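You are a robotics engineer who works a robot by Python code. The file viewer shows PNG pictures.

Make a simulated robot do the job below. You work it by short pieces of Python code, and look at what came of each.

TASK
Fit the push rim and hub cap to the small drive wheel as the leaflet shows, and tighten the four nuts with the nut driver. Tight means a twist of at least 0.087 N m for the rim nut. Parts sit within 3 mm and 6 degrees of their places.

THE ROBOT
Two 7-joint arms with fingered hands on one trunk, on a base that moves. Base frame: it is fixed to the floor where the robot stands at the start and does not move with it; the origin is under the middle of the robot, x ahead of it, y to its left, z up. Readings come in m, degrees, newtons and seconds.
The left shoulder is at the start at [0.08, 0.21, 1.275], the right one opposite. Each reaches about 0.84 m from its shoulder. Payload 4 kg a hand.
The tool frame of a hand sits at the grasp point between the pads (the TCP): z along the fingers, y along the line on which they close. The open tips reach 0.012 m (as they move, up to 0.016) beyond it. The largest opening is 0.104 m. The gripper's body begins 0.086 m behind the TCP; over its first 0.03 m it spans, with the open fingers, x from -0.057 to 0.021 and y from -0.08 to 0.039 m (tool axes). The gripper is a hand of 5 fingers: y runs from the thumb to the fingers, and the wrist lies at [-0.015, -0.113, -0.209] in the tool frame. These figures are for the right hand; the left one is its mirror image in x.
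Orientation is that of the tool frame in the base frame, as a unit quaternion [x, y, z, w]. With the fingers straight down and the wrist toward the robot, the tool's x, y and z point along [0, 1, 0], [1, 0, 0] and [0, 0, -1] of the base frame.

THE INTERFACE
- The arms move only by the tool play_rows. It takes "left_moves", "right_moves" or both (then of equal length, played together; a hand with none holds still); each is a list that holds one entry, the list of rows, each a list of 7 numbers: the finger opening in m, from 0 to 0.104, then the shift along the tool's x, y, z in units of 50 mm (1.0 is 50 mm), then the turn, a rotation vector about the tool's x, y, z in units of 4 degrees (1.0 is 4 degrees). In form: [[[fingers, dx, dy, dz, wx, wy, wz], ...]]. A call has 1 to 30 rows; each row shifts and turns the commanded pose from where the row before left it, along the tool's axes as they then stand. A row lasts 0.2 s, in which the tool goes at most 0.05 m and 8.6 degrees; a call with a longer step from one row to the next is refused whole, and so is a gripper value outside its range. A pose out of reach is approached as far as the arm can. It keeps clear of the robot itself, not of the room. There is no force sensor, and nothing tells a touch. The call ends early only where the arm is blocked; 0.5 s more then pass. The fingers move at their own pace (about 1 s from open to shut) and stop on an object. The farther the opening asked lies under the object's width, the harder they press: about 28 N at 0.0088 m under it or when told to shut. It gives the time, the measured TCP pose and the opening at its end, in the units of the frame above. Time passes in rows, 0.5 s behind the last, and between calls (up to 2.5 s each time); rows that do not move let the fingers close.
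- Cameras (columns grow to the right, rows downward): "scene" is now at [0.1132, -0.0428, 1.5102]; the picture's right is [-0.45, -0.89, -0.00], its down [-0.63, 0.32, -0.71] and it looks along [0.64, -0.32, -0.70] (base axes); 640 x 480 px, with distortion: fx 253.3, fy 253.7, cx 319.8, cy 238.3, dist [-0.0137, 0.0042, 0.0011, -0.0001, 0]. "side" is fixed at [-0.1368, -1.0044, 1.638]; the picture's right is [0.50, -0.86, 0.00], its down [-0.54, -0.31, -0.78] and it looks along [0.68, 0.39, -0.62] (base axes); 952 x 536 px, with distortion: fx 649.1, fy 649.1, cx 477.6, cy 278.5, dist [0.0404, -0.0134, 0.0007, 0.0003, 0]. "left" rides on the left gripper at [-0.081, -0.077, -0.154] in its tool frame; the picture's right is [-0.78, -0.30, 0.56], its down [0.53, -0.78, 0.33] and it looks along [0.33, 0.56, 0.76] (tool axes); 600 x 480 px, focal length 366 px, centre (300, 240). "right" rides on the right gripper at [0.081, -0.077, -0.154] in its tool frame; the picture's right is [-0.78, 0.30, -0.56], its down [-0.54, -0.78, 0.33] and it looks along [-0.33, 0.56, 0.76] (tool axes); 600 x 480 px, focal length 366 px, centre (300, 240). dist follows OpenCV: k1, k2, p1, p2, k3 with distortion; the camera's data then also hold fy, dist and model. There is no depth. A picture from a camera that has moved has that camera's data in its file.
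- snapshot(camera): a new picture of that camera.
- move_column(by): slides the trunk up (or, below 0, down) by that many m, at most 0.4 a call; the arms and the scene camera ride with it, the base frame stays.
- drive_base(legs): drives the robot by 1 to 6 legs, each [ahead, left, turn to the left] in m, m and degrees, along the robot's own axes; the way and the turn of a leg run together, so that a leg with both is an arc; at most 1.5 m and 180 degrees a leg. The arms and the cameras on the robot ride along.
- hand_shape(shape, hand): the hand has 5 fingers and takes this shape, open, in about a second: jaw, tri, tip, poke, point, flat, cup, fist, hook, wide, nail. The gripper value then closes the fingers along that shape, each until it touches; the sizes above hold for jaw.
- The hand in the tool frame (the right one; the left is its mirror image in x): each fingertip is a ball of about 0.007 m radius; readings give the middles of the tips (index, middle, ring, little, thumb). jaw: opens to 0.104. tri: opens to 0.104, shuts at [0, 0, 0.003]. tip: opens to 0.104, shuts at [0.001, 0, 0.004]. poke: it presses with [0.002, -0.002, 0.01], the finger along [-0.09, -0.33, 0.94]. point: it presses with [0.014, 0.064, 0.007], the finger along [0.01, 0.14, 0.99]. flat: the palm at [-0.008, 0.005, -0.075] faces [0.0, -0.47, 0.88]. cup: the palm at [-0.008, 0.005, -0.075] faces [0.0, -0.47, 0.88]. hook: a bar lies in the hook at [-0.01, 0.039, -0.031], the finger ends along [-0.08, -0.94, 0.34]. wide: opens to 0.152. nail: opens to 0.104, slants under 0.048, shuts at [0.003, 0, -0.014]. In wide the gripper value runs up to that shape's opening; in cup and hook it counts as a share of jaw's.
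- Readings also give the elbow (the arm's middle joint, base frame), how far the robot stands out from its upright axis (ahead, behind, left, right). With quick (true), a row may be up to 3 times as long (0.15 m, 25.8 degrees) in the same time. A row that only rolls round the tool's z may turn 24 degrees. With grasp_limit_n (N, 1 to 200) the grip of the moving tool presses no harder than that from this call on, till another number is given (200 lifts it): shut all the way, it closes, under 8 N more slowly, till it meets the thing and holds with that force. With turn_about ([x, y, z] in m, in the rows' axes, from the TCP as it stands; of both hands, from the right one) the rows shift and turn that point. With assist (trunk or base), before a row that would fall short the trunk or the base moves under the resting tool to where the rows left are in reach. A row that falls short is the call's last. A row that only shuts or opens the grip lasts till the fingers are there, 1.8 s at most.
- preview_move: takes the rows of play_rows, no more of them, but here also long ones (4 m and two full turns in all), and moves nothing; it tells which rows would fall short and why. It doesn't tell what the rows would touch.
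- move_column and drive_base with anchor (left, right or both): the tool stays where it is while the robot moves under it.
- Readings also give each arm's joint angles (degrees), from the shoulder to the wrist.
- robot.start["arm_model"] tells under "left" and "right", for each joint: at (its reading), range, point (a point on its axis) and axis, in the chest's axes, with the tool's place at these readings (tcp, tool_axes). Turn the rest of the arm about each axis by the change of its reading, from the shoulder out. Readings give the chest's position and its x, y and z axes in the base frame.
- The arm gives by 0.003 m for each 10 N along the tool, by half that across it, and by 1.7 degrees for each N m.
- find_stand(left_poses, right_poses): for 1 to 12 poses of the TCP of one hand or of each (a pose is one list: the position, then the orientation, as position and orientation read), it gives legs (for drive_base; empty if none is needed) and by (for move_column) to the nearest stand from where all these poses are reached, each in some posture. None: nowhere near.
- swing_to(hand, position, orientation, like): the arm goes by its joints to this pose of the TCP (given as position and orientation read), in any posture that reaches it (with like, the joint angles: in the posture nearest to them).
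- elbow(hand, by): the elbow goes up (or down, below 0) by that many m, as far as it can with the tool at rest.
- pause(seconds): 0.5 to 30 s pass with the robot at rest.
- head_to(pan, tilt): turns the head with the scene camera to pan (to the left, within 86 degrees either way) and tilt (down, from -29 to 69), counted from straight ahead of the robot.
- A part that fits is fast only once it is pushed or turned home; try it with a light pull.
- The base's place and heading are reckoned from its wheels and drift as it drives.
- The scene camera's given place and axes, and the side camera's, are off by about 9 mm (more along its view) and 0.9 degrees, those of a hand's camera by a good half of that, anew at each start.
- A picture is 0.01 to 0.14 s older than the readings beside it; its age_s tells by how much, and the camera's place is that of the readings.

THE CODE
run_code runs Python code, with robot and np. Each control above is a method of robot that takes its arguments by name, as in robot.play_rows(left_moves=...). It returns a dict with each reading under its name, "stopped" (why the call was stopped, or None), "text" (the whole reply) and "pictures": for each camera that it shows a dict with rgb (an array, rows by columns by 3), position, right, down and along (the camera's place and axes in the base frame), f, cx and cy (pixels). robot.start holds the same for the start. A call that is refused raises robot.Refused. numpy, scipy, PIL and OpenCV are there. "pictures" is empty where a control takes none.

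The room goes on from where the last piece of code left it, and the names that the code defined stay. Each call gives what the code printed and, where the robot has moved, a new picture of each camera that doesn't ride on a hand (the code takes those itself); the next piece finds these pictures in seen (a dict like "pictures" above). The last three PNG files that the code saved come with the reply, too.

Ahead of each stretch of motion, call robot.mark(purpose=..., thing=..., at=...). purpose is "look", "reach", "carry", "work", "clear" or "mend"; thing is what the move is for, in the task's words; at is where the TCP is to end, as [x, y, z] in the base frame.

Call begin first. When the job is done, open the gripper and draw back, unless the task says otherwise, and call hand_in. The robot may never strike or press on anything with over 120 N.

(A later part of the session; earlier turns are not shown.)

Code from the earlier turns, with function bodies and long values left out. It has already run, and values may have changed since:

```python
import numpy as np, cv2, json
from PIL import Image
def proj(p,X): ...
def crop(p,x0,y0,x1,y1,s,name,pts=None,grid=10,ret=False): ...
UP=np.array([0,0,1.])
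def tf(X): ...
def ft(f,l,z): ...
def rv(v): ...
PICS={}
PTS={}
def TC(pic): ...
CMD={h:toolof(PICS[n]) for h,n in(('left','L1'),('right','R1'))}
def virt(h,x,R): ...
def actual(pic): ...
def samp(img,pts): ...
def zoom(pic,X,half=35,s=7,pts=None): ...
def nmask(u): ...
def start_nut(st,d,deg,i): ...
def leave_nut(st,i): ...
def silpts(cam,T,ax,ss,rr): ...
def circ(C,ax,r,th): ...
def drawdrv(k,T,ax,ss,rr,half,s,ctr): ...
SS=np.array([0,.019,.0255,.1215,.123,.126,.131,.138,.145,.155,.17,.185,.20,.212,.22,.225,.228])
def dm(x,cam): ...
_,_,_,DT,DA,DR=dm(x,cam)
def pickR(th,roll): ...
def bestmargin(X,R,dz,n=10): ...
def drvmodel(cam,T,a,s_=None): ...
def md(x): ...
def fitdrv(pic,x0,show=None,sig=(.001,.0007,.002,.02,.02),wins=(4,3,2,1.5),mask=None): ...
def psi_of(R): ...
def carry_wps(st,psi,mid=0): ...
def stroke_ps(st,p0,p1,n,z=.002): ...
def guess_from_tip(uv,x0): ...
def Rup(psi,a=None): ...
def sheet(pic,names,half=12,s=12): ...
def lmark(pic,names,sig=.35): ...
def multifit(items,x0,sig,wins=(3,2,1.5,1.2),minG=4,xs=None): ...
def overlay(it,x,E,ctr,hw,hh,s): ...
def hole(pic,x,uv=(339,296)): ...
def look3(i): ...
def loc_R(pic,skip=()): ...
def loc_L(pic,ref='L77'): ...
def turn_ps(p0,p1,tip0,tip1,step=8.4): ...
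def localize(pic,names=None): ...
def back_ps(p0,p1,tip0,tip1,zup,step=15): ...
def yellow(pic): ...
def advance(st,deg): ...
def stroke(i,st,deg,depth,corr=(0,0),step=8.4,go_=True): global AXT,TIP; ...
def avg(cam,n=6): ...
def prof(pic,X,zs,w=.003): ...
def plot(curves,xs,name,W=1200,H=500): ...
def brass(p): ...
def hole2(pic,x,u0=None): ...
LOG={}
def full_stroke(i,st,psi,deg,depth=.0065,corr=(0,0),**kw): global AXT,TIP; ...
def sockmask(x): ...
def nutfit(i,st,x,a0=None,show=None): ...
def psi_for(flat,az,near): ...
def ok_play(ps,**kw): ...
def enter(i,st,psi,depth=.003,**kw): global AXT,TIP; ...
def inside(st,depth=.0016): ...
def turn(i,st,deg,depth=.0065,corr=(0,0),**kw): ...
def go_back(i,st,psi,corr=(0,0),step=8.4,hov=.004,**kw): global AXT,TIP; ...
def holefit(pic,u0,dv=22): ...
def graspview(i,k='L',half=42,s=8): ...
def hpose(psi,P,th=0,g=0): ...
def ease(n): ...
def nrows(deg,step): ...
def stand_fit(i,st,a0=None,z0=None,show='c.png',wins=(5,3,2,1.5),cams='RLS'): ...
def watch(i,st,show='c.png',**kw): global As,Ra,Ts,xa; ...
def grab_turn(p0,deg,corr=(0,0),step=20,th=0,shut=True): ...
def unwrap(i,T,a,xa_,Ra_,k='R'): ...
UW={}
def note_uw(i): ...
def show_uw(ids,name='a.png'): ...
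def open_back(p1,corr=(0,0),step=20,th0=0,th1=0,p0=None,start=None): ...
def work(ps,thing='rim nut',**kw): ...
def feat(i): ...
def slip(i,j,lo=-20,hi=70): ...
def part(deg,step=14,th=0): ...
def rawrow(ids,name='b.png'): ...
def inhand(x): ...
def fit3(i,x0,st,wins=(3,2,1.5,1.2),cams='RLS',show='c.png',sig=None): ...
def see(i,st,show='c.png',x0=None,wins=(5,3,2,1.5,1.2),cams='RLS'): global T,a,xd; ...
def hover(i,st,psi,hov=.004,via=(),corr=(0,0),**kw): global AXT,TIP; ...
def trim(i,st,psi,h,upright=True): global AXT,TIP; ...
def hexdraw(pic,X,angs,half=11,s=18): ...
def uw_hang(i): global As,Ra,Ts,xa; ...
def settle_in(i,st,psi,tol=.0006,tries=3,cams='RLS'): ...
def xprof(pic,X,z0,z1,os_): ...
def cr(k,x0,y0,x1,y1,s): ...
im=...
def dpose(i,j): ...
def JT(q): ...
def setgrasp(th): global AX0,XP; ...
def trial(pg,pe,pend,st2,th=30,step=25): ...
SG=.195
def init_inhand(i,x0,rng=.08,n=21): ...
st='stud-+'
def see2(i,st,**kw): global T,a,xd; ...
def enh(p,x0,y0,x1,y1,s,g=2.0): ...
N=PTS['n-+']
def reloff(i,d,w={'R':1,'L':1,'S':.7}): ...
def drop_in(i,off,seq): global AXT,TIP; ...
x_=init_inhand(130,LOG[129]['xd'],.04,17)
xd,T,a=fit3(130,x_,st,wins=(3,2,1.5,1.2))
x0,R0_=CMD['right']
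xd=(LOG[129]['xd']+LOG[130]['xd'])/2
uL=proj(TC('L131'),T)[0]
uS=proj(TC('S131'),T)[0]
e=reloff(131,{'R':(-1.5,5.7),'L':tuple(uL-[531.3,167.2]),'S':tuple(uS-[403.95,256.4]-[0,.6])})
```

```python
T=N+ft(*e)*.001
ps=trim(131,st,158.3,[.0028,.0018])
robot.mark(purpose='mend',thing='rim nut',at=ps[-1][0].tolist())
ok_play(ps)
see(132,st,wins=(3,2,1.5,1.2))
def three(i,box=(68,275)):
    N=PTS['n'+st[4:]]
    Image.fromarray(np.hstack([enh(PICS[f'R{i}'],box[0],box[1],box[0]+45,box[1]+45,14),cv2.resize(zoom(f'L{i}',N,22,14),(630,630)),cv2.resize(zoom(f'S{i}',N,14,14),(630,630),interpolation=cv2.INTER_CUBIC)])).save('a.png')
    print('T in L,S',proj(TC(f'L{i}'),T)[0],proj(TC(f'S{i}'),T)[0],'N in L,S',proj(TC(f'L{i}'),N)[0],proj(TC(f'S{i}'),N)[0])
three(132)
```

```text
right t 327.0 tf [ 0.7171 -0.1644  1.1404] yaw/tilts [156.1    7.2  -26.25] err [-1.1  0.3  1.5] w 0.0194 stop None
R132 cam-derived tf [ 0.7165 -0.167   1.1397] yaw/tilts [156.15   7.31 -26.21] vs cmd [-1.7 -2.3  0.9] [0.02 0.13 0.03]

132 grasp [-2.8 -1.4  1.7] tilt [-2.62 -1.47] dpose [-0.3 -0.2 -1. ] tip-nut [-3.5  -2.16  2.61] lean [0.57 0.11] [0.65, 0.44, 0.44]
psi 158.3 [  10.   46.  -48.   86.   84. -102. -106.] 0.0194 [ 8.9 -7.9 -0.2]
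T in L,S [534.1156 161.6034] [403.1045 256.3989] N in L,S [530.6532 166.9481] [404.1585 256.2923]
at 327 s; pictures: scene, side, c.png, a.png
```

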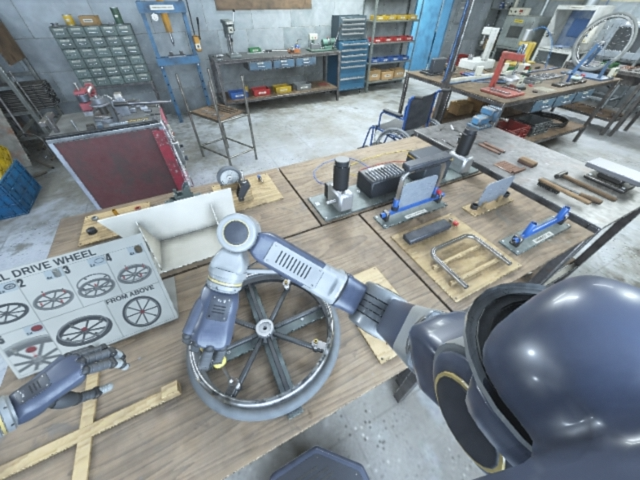

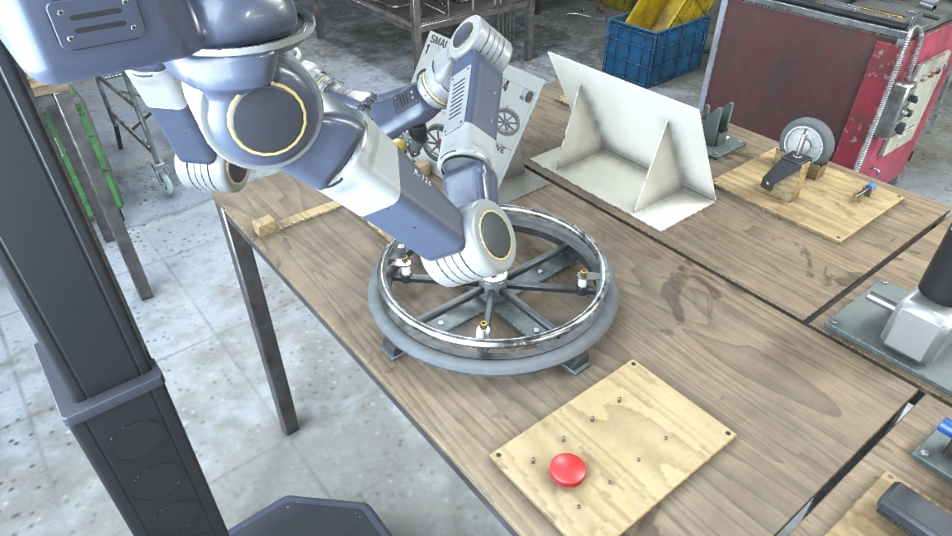

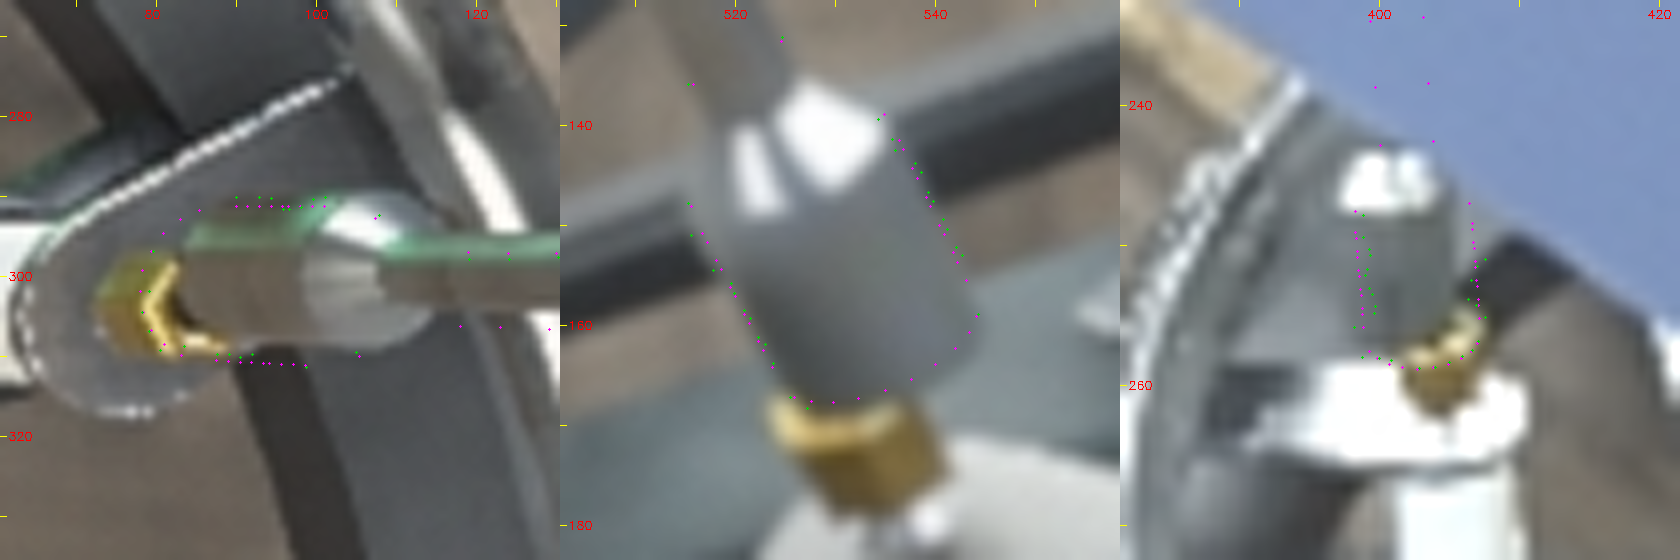

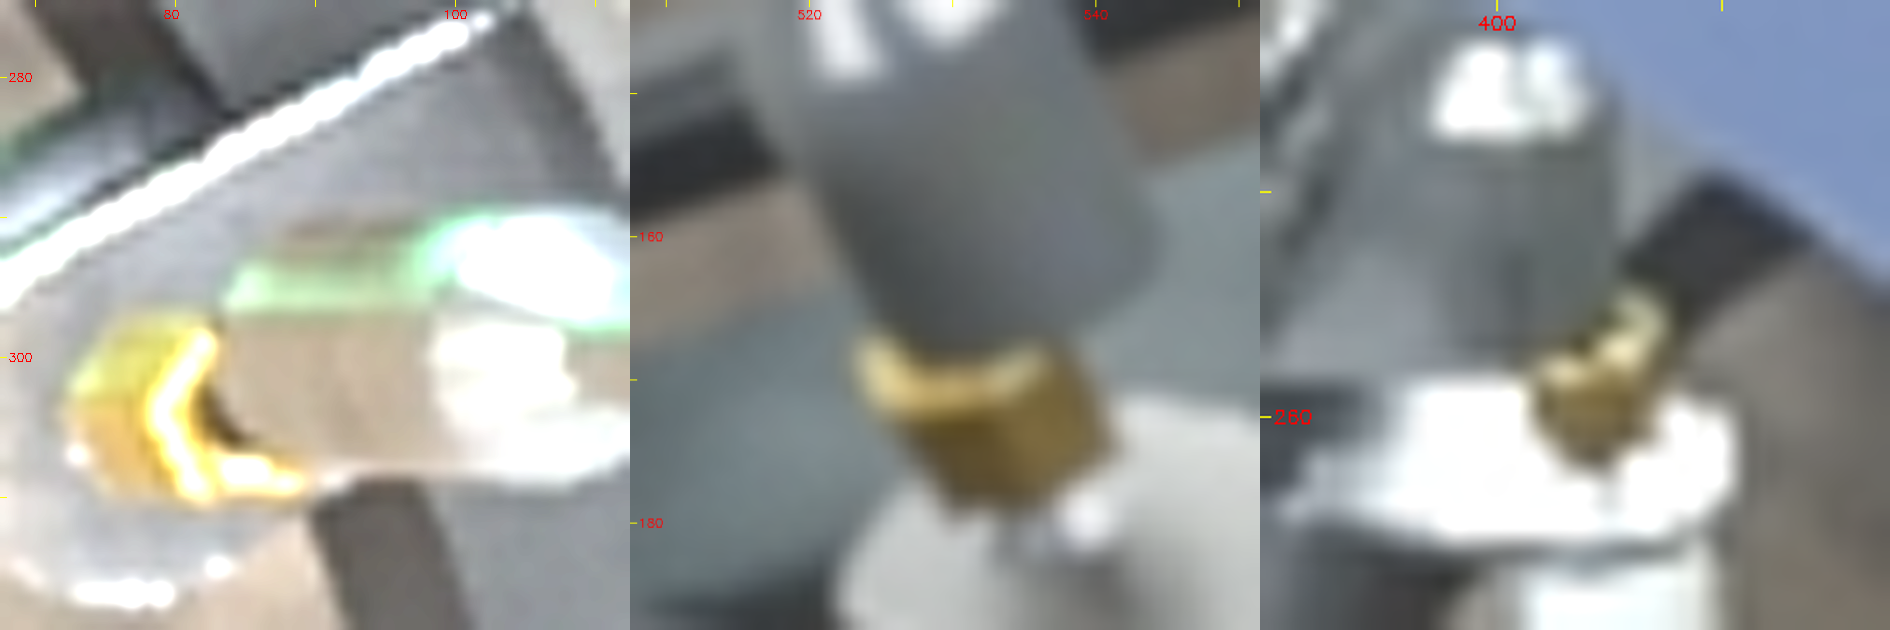

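```python
e=reloff(132,{'R':(7.0,-4.3),'L':(2.8,-5.6),'S':(-2.5,-2.4)})
def nudge(d,n=3,purpose='reach'):
    x0,R0_=CMD['right'];d=ft(*d)*.001;f=np.cumsum(np.sin(np.pi*(np.arange(n)+.5)/n));f/=f[-1]
    robot.mark(purpose=purpose,thing='rim nut',at=(x0+d).tolist());return ok_play([(x0+d*k,R0_,0) for k in f])
nudge((-e[0],-e[1],2.8-e[2]),4,'mend')
see(133,st,wins=(3,2,1.5,1.2));three(133)
```

```text
[-3.79  1.51  5.48] res [ 0.05 -0.17 -0.18  0.04  0.05  0.24]
right t 328.1 tf [ 0.72   -0.1656  1.136 ] yaw/tilts [156.09   7.46 -26.2 ] err [-2.   0.6 -0.2] w 0.0194 stop None
R133 cam-derived tf [ 0.7199 -0.166   1.1353] yaw/tilts [156.24   7.39 -26.26] vs cmd [-2.1  0.2 -0.8] [0.03 0.04 0.12]

133 grasp [-1.7 -0.9  1.3] tilt [-2.76 -1.05] dpose [0.7 0.2 0.4] tip-nut [-0.79 -0.58  0.15] lean [ 0.83 -0.22] [0.44, 0.44, 0.33]
psi 158.4 [  10.   46.  -48.   85.   83. -103. -107.] 0.0194 [ 8.9 -7.9 -0.2]
T in L,S [531.6658 166.0403] [403.9656 256.5319] N in L,S [530.7011 166.914 ] [404.1585 256.2923]
at 328 s; pictures: scene, side, c.png, a.png
```

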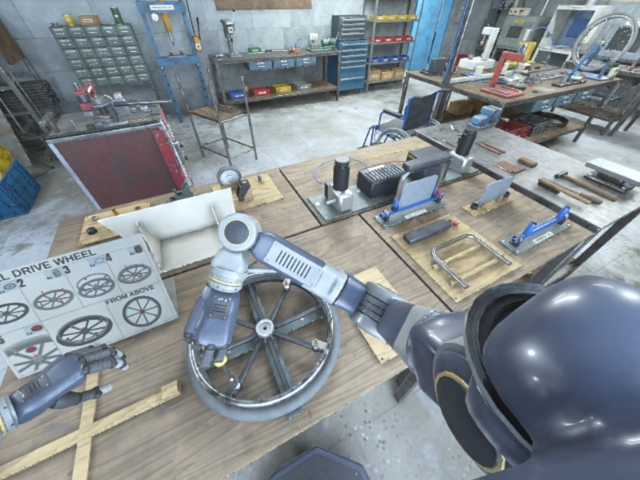

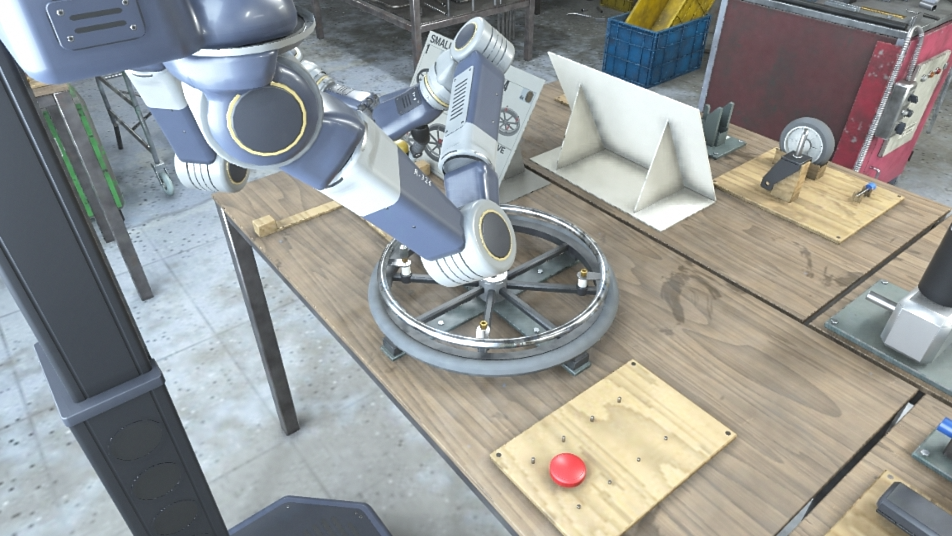

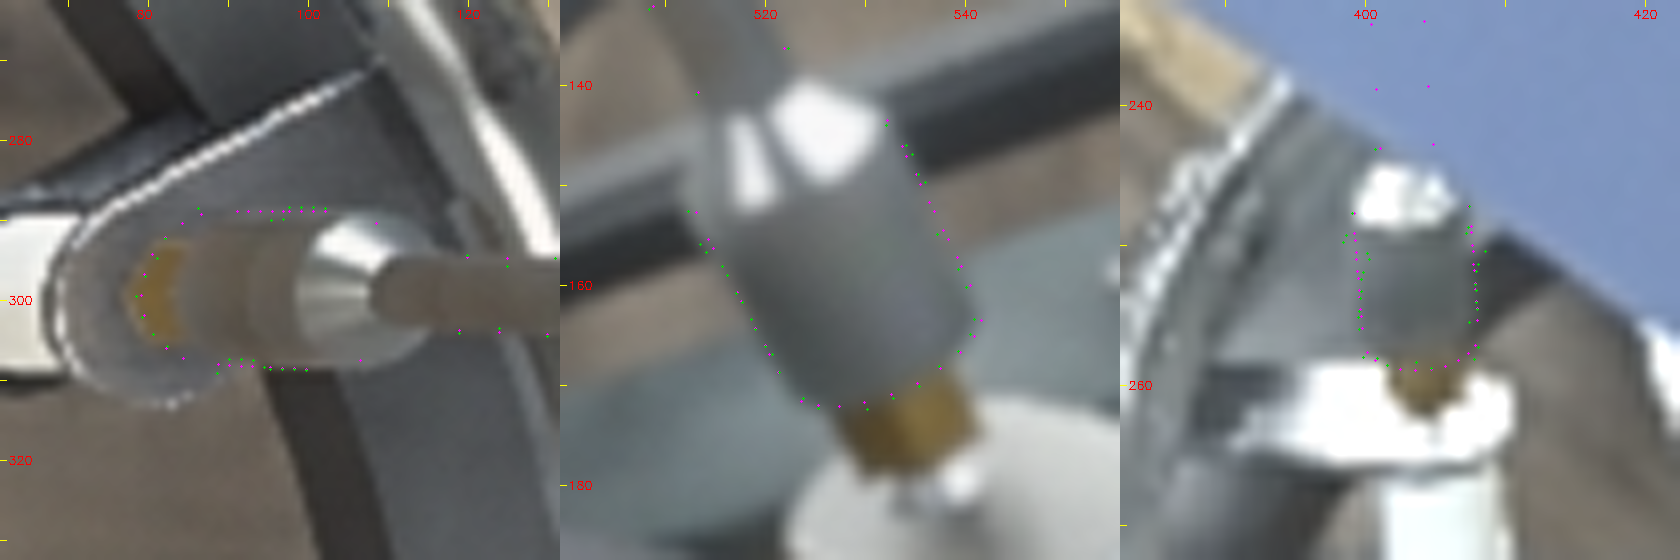

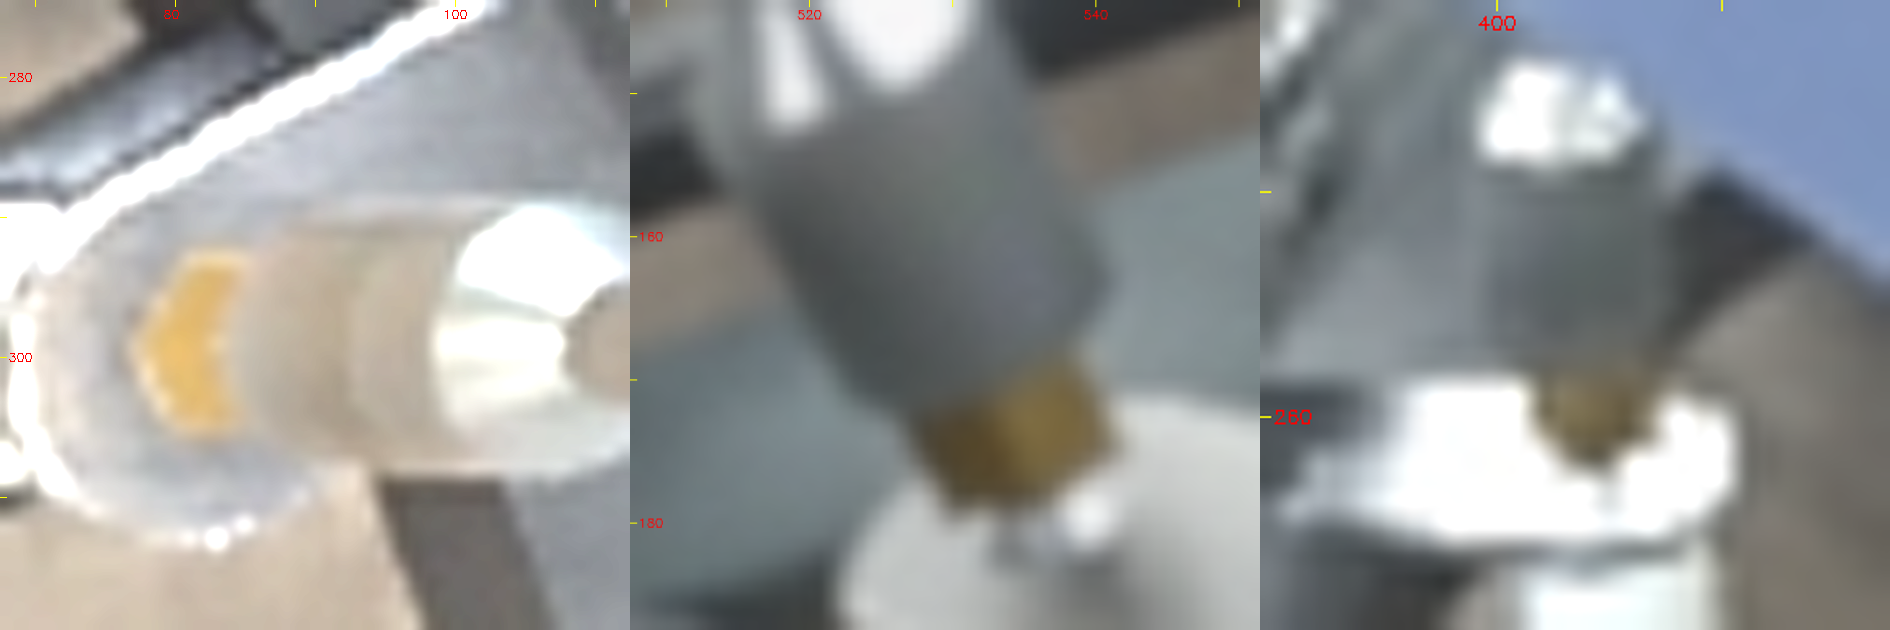

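```python
e=reloff(133,{'R':(2.6,-.2),'L':(.37,-1.16),'S':(-.2,-1.2)})
x0,R0_=CMD['right'];c_=ft(-e[0]*.7,-e[1]*.7,0)*.001
ps=[(x0+c_+[0,0,z],R0_,0) for z in(0,-.0012,-.003,-.0045)]
robot.mark(purpose='work',thing='rim nut',at=ps[-1][0].tolist());ok_play(ps)
see(134,st,wins=(3,2,1.5,1.2));three(134)
```

```text
[-0.55  0.97  1.66] res [-0.01 -0.29 -0.35  0.09 -0.29  0.23]
right t 329.0 tf [ 0.7203 -0.1671  1.1357] yaw/tilts [156.08   7.45 -26.36] err [-2.1 -0.2  4. ] w 0.0196 stop None
R134 cam-derived tf [ 0.7192 -0.168   1.136 ] yaw/tilts [156.12   7.4  -26.41] vs cmd [-3.2 -1.1  4.3] [ 0.17 -0.03  0.03]

134 grasp [-0.3  0.3  1.5] tilt [-3.42 -1.4 ] dpose [ 1.   0.6 -0.2] tip-nut [-0.71 -0.79  0.04] lean [ 0.25 -0.87] [0.6, 0.33, 0.36]
psi 158.3 [  11.   46.  -48.   85.   83. -102. -107.] 0.0196 [ 8.9 -9.2 -0.2]
T in L,S [530.9879 166.3274] [404.0744 256.6217] N in L,S [530.0888 167.2046] [404.1585 256.2923]
at 329 s; pictures: scene, side, c.png, a.png
```

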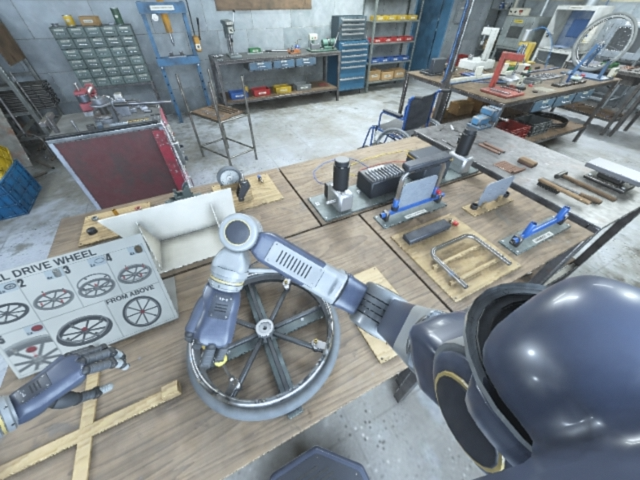

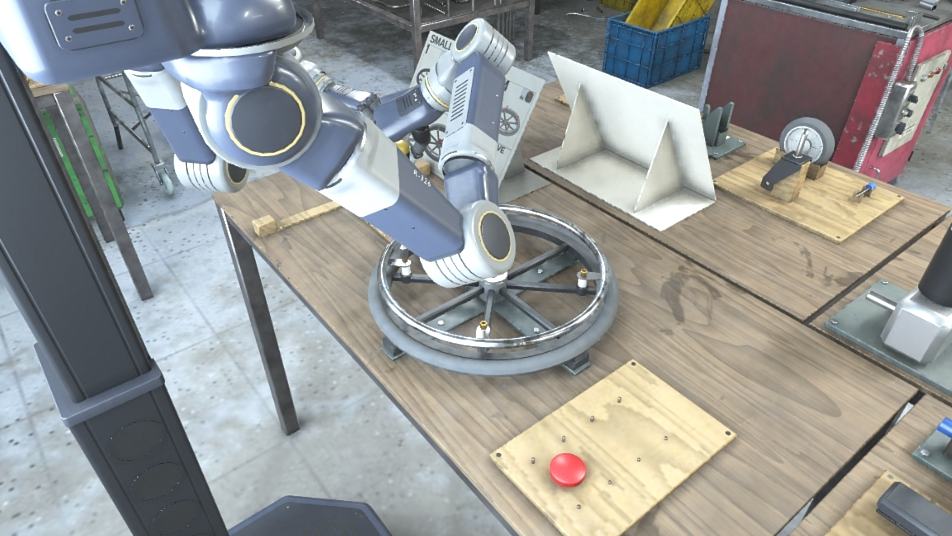

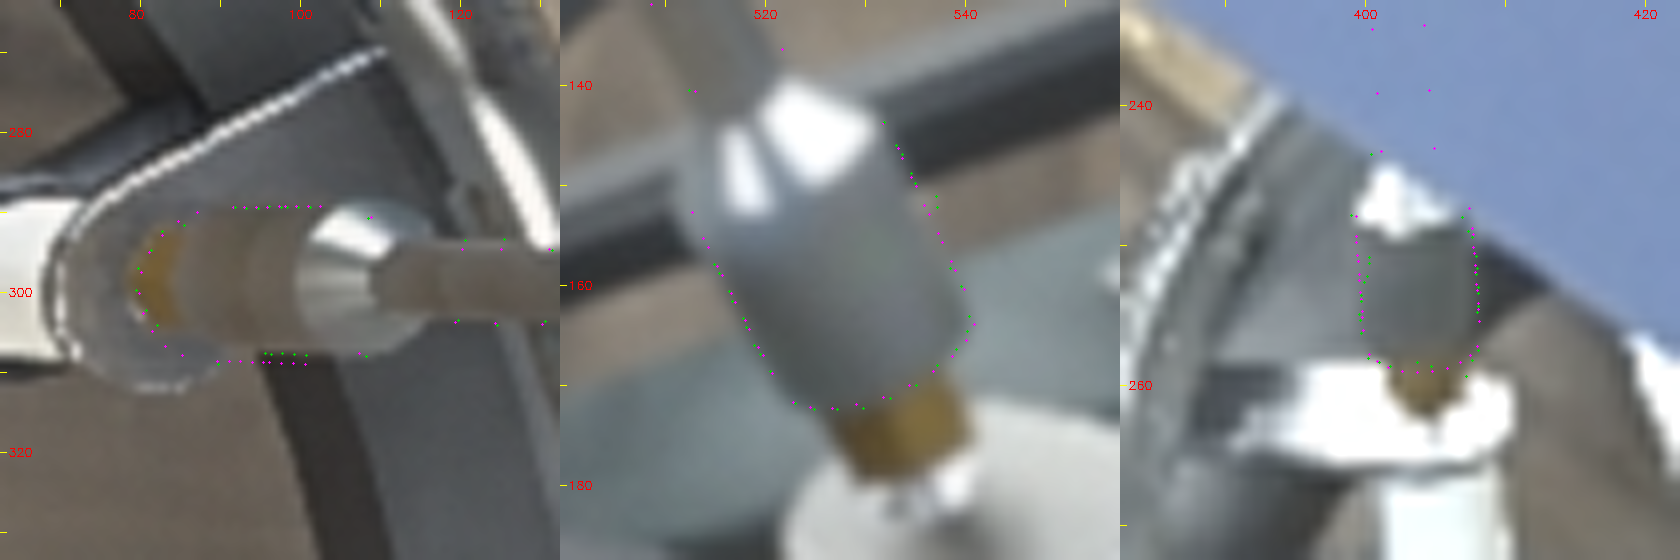

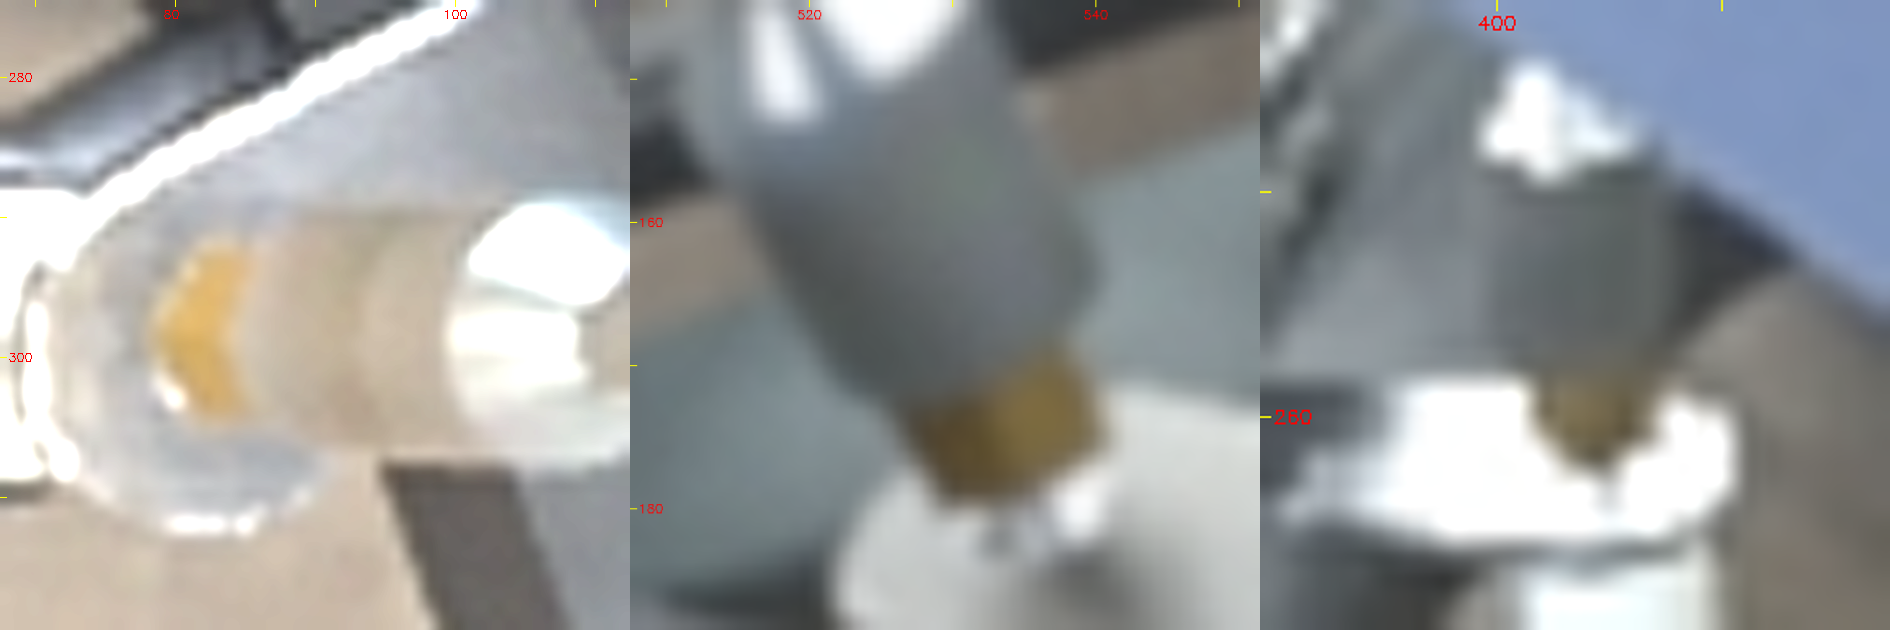

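```python
print([(k,PICS[f'R{k}']['read']['right_width']) for k in (86,88,90,92,127,134)])
def unwrap2(i,T_,a_,xa_,Ra_,s0=.215,s1=.13):
    cam=virt('right',xa_,Ra_);cam=dict(PICS[f'R{i}'],**{q:cam[q] for q in('position','right','down','along')})
    v=tf(cam['position']-T_);c0=np.degrees(np.arctan2(v[1],v[0]));az=np.round(c0)+np.arange(-80,81);s_=np.arange(s0,s1,-.0004)
    E=np.array([ft(np.cos(t),np.sin(t),0) for t in np.radians(az)]);E=E-np.outer(E@a_,a_);P=T_+s_[:,None,None]*a_+np.interp(s_,SS,DR)[:,None,None]*.97*E[None]
    return samp(cam['rgb'].astype(np.float32),proj(cam,P.reshape(-1,3)).reshape(len(s_),len(az),2)),az
xa6,Ra6=actual('R126');im,az=unwrap2(126,np.r_[PTS['n+-'][:2],.9254],UP,xa6+ft(.0009,.0003,.0003),Ra6);UW[126]=(im*1.5,az,psi_of(Ra6))
for k in (127,129,134):
    Ra_=actual(f'R{k}')[1];L=LOG[k];im,az=unwrap2(k,L['T'],L['a'],L['T']-Ra_@inhand(L['xd'])[0],Ra_);UW[k]=(im*1.5,az,psi_of(Ra_))
show_uw([126,127,129,134])
Image.fromarray(np.hstack([enh(PICS[f'R{k}'],180,250,380,350,4,1.5) for k in (126,134)])).save('b.png')
Image.fromarray(np.hstack([crop(PICS[f'L{k}'],519,156,547,184,14,None,ret=True) for k in (128,131,133,134)])).save('c.png')
```

```text
[(86, 0.0236), (88, 0.0228), (90, 0.0218), (92, 0.0219), (127, 0.0198), (134, 0.0196)]
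Traceback (most recent call last):
  File "code213", line 7, in <module>
    xa6,Ra6=actual('R126');im,az=unwrap2(126,np.r_[PTS['n+-'][:2],.9254],UP,xa6+ft(.0009,.0003,.0003),Ra6);UW[126]=(im*1.5,az,psi_of(Ra6))
                                 ~~~~~~~^^^^^^^^^^^^^^^^^^^^^^^^^^^^^^^^^^^^^^^^^^^^^^^^^^^^^^^^^^^^^^^^^^
  File "code213", line 6, in unwrap2
    return samp(cam['rgb'].astype(np.float32),proj(cam,P.reshape(-1,3)).reshape(len(s_),len(az),2)),az
           ~~~~^^^^^^^^^^^^^^^^^^^^^^^^^^^^^^^^^^^^^^^^^^^^^^^^^^^^^^^^^^^^^^^^^^^^^^^^^^^^^^^^^^^^
  File "code27", line 6, in samp
    return cv2.remap(img,q[...,0],q[...,1],cv2.INTER_CUBIC,borderMode=cv2.BORDER_REPLICATE).reshape(*sh,-1)
           ~~~~~~~~~^^^^^^^^^^^^^^^^^^^^^^^^^^^^^^^^^^^^^^^^^^^^^^^^^^^^^^^^^^^^^^^^^^^^^^^
cv2.error: OpenCV(4.12.0) /io/opencv/modules/imgproc/src/imgwarp.cpp:1713: error: (-215:Assertion failed) dst.cols < SHRT_MAX && dst.rows < SHRT_MAX && src.cols < SHRT_MAX && src.rows < SHRT_MAX in function 'remap'
at 329 s; pictures: none, as the robot has not moved
```

```python
xa6,Ra6=actual('R126');im,az=unwrap2(126,np.r_[PTS['n+-'][:2],.9254],UP,xa6+ft(.0009,.0003,.0003),Ra6,.215,.16);UW[126]=(im*1.5,az,psi_of(Ra6))
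for k in (127,129,134):
    Ra_=actual(f'R{k}')[1];L=LOG[k];im,az=unwrap2(k,L['T'],L['a'],L['T']-Ra_@inhand(L['xd'])[0],Ra_,.215,.16);UW[k]=(im*1.5,az,psi_of(Ra_))
show_uw([126,127,129,134])
Image.fromarray(np.hstack([enh(PICS[f'R{k}'],180,250,380,350,4,1.5) for k in (126,134)])).save('b.png')
Image.fromarray(np.hstack([crop(PICS[f'L{k}'],519,156,547,184,14,None,ret=True) for k in (128,131,133,134)])).save('c.png')
```

```text
at 329 s; pictures: a.png, b.png, c.png
```

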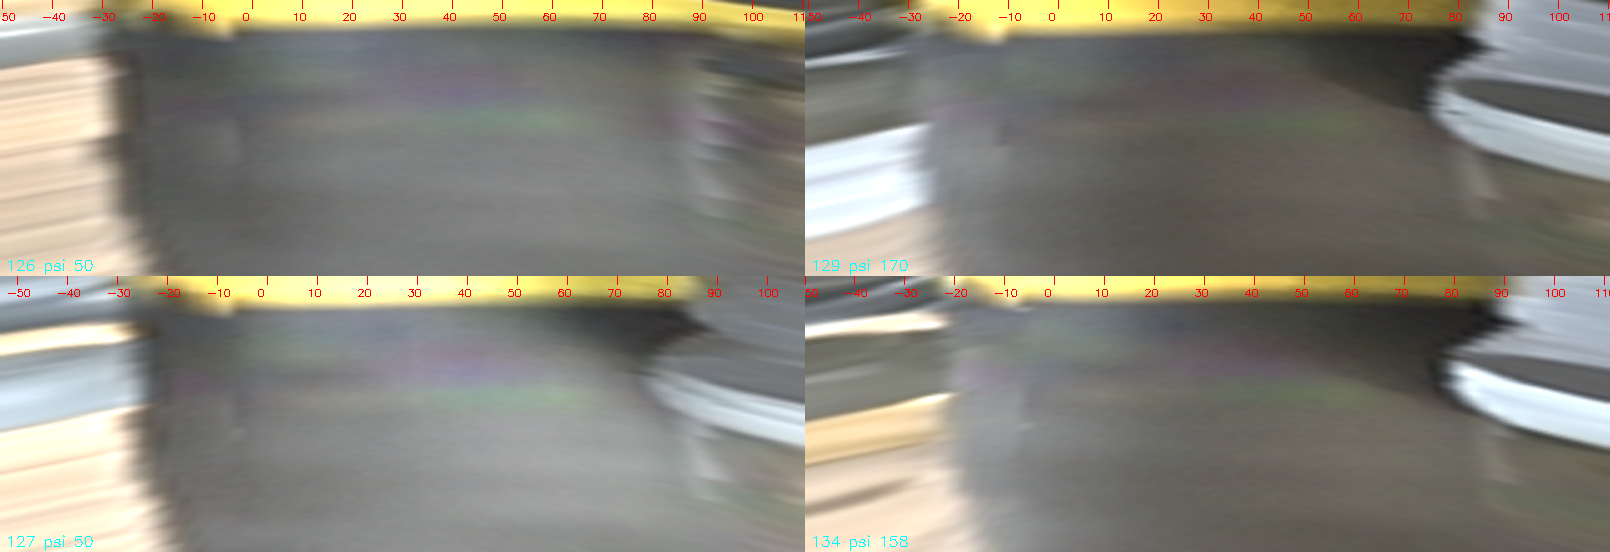

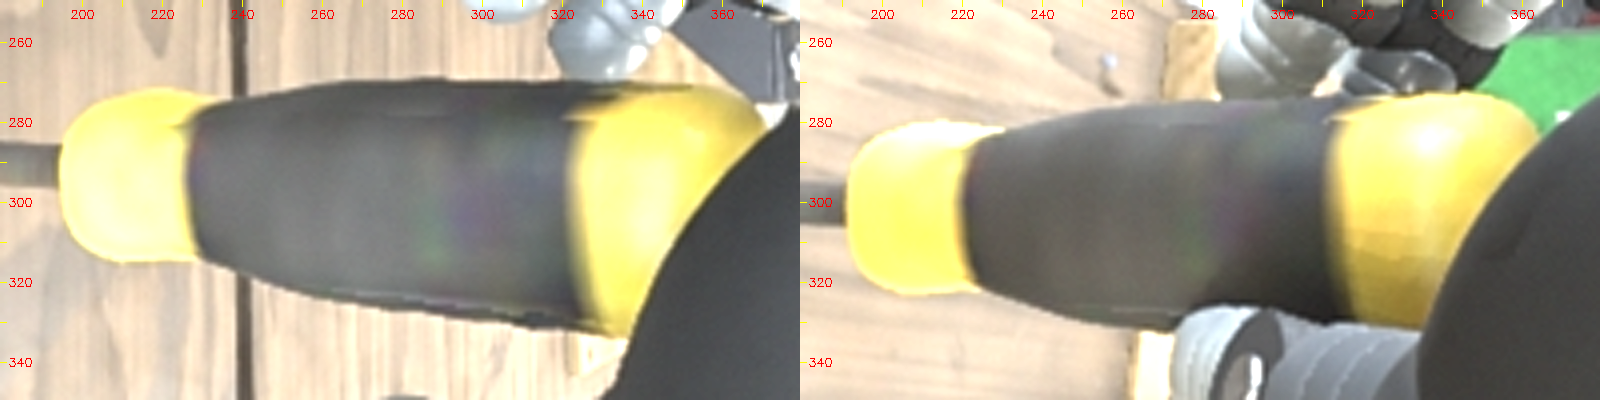

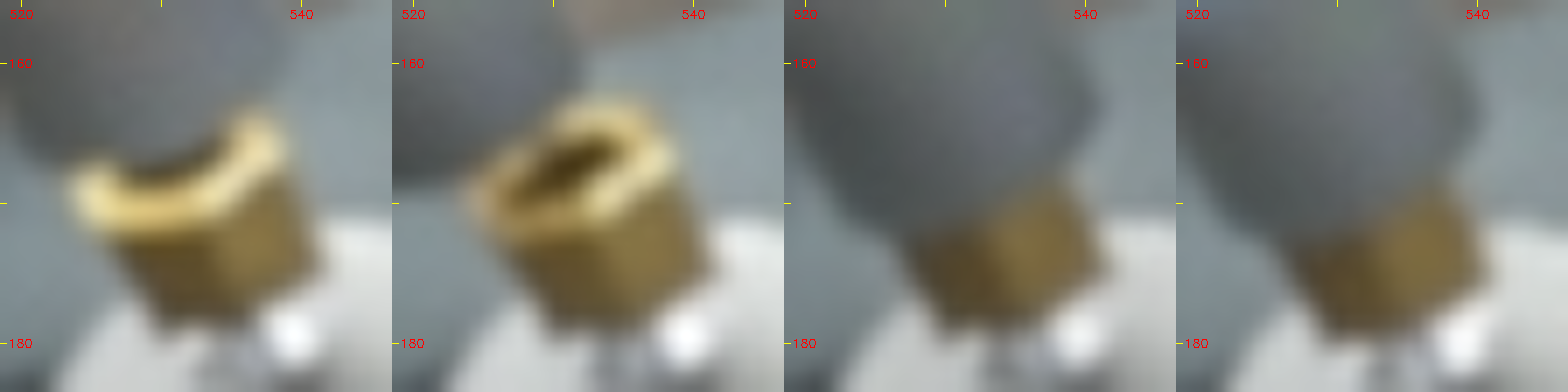

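```python
x0,R0_=CMD['right'];TIP,AXT=inhand(LOG[133]['xd']);G_=TIP-AXT*SG;P0=x0+R0_@G_;ax=R0_@-AXT
def about_ax(seq,x0,R0_,G_,ax,c=np.zeros(3)):
    P0=x0+R0_@G_;ps=[]
    for z,d in seq:
        R=rv(ax*np.radians(d))@R0_;ps.append((P0+c+[0,0,z]-R@G_,R,0))
    return ps
ps=about_ax([(.0035,0),(.0047,2),(.0047,7),(.0046,11),(.004,13),(.003,13.5),(.0015,14),(.0005,14)],x0,R0_,G_,ax)
robot.mark(purpose='work',thing='rim nut',at=ps[-1][0].tolist());ok_play(ps)
see(135,st,wins=(3,2,1.5,1.2));three(135)
```

```text
right t 331.0 tf [ 0.7202 -0.1677  1.1357] yaw/tilts [170.17   7.38 -26.64] err [-2.5 -0.5  3.5] w 0.0196 stop None
R135 cam-derived tf [ 0.7196 -0.1687  1.1359] yaw/tilts [170.13   7.4  -26.59] vs cmd [-3.1 -1.5  3.8] [0.17 0.07 0.06]

135 grasp [-1.8 -0.7  1.7] tilt [-3.   -1.19] dpose [0.8 0.2 0. ] tip-nut [-1.16 -1.68 -0.05] lean [ 0.74 -0.56] [0.5, 0.37, 0.41]
psi 172.4 [  10.   55.  -57.   76.   94. -104. -119.] 0.0196 [ 8.9 -9.2 -0.2]
T in L,S [531.6558 165.58  ] [404.1403 256.98  ] N in L,S [530.1365 167.1813] [404.1585 256.2923]
at 331 s; pictures: scene, side, c.png, a.png
```

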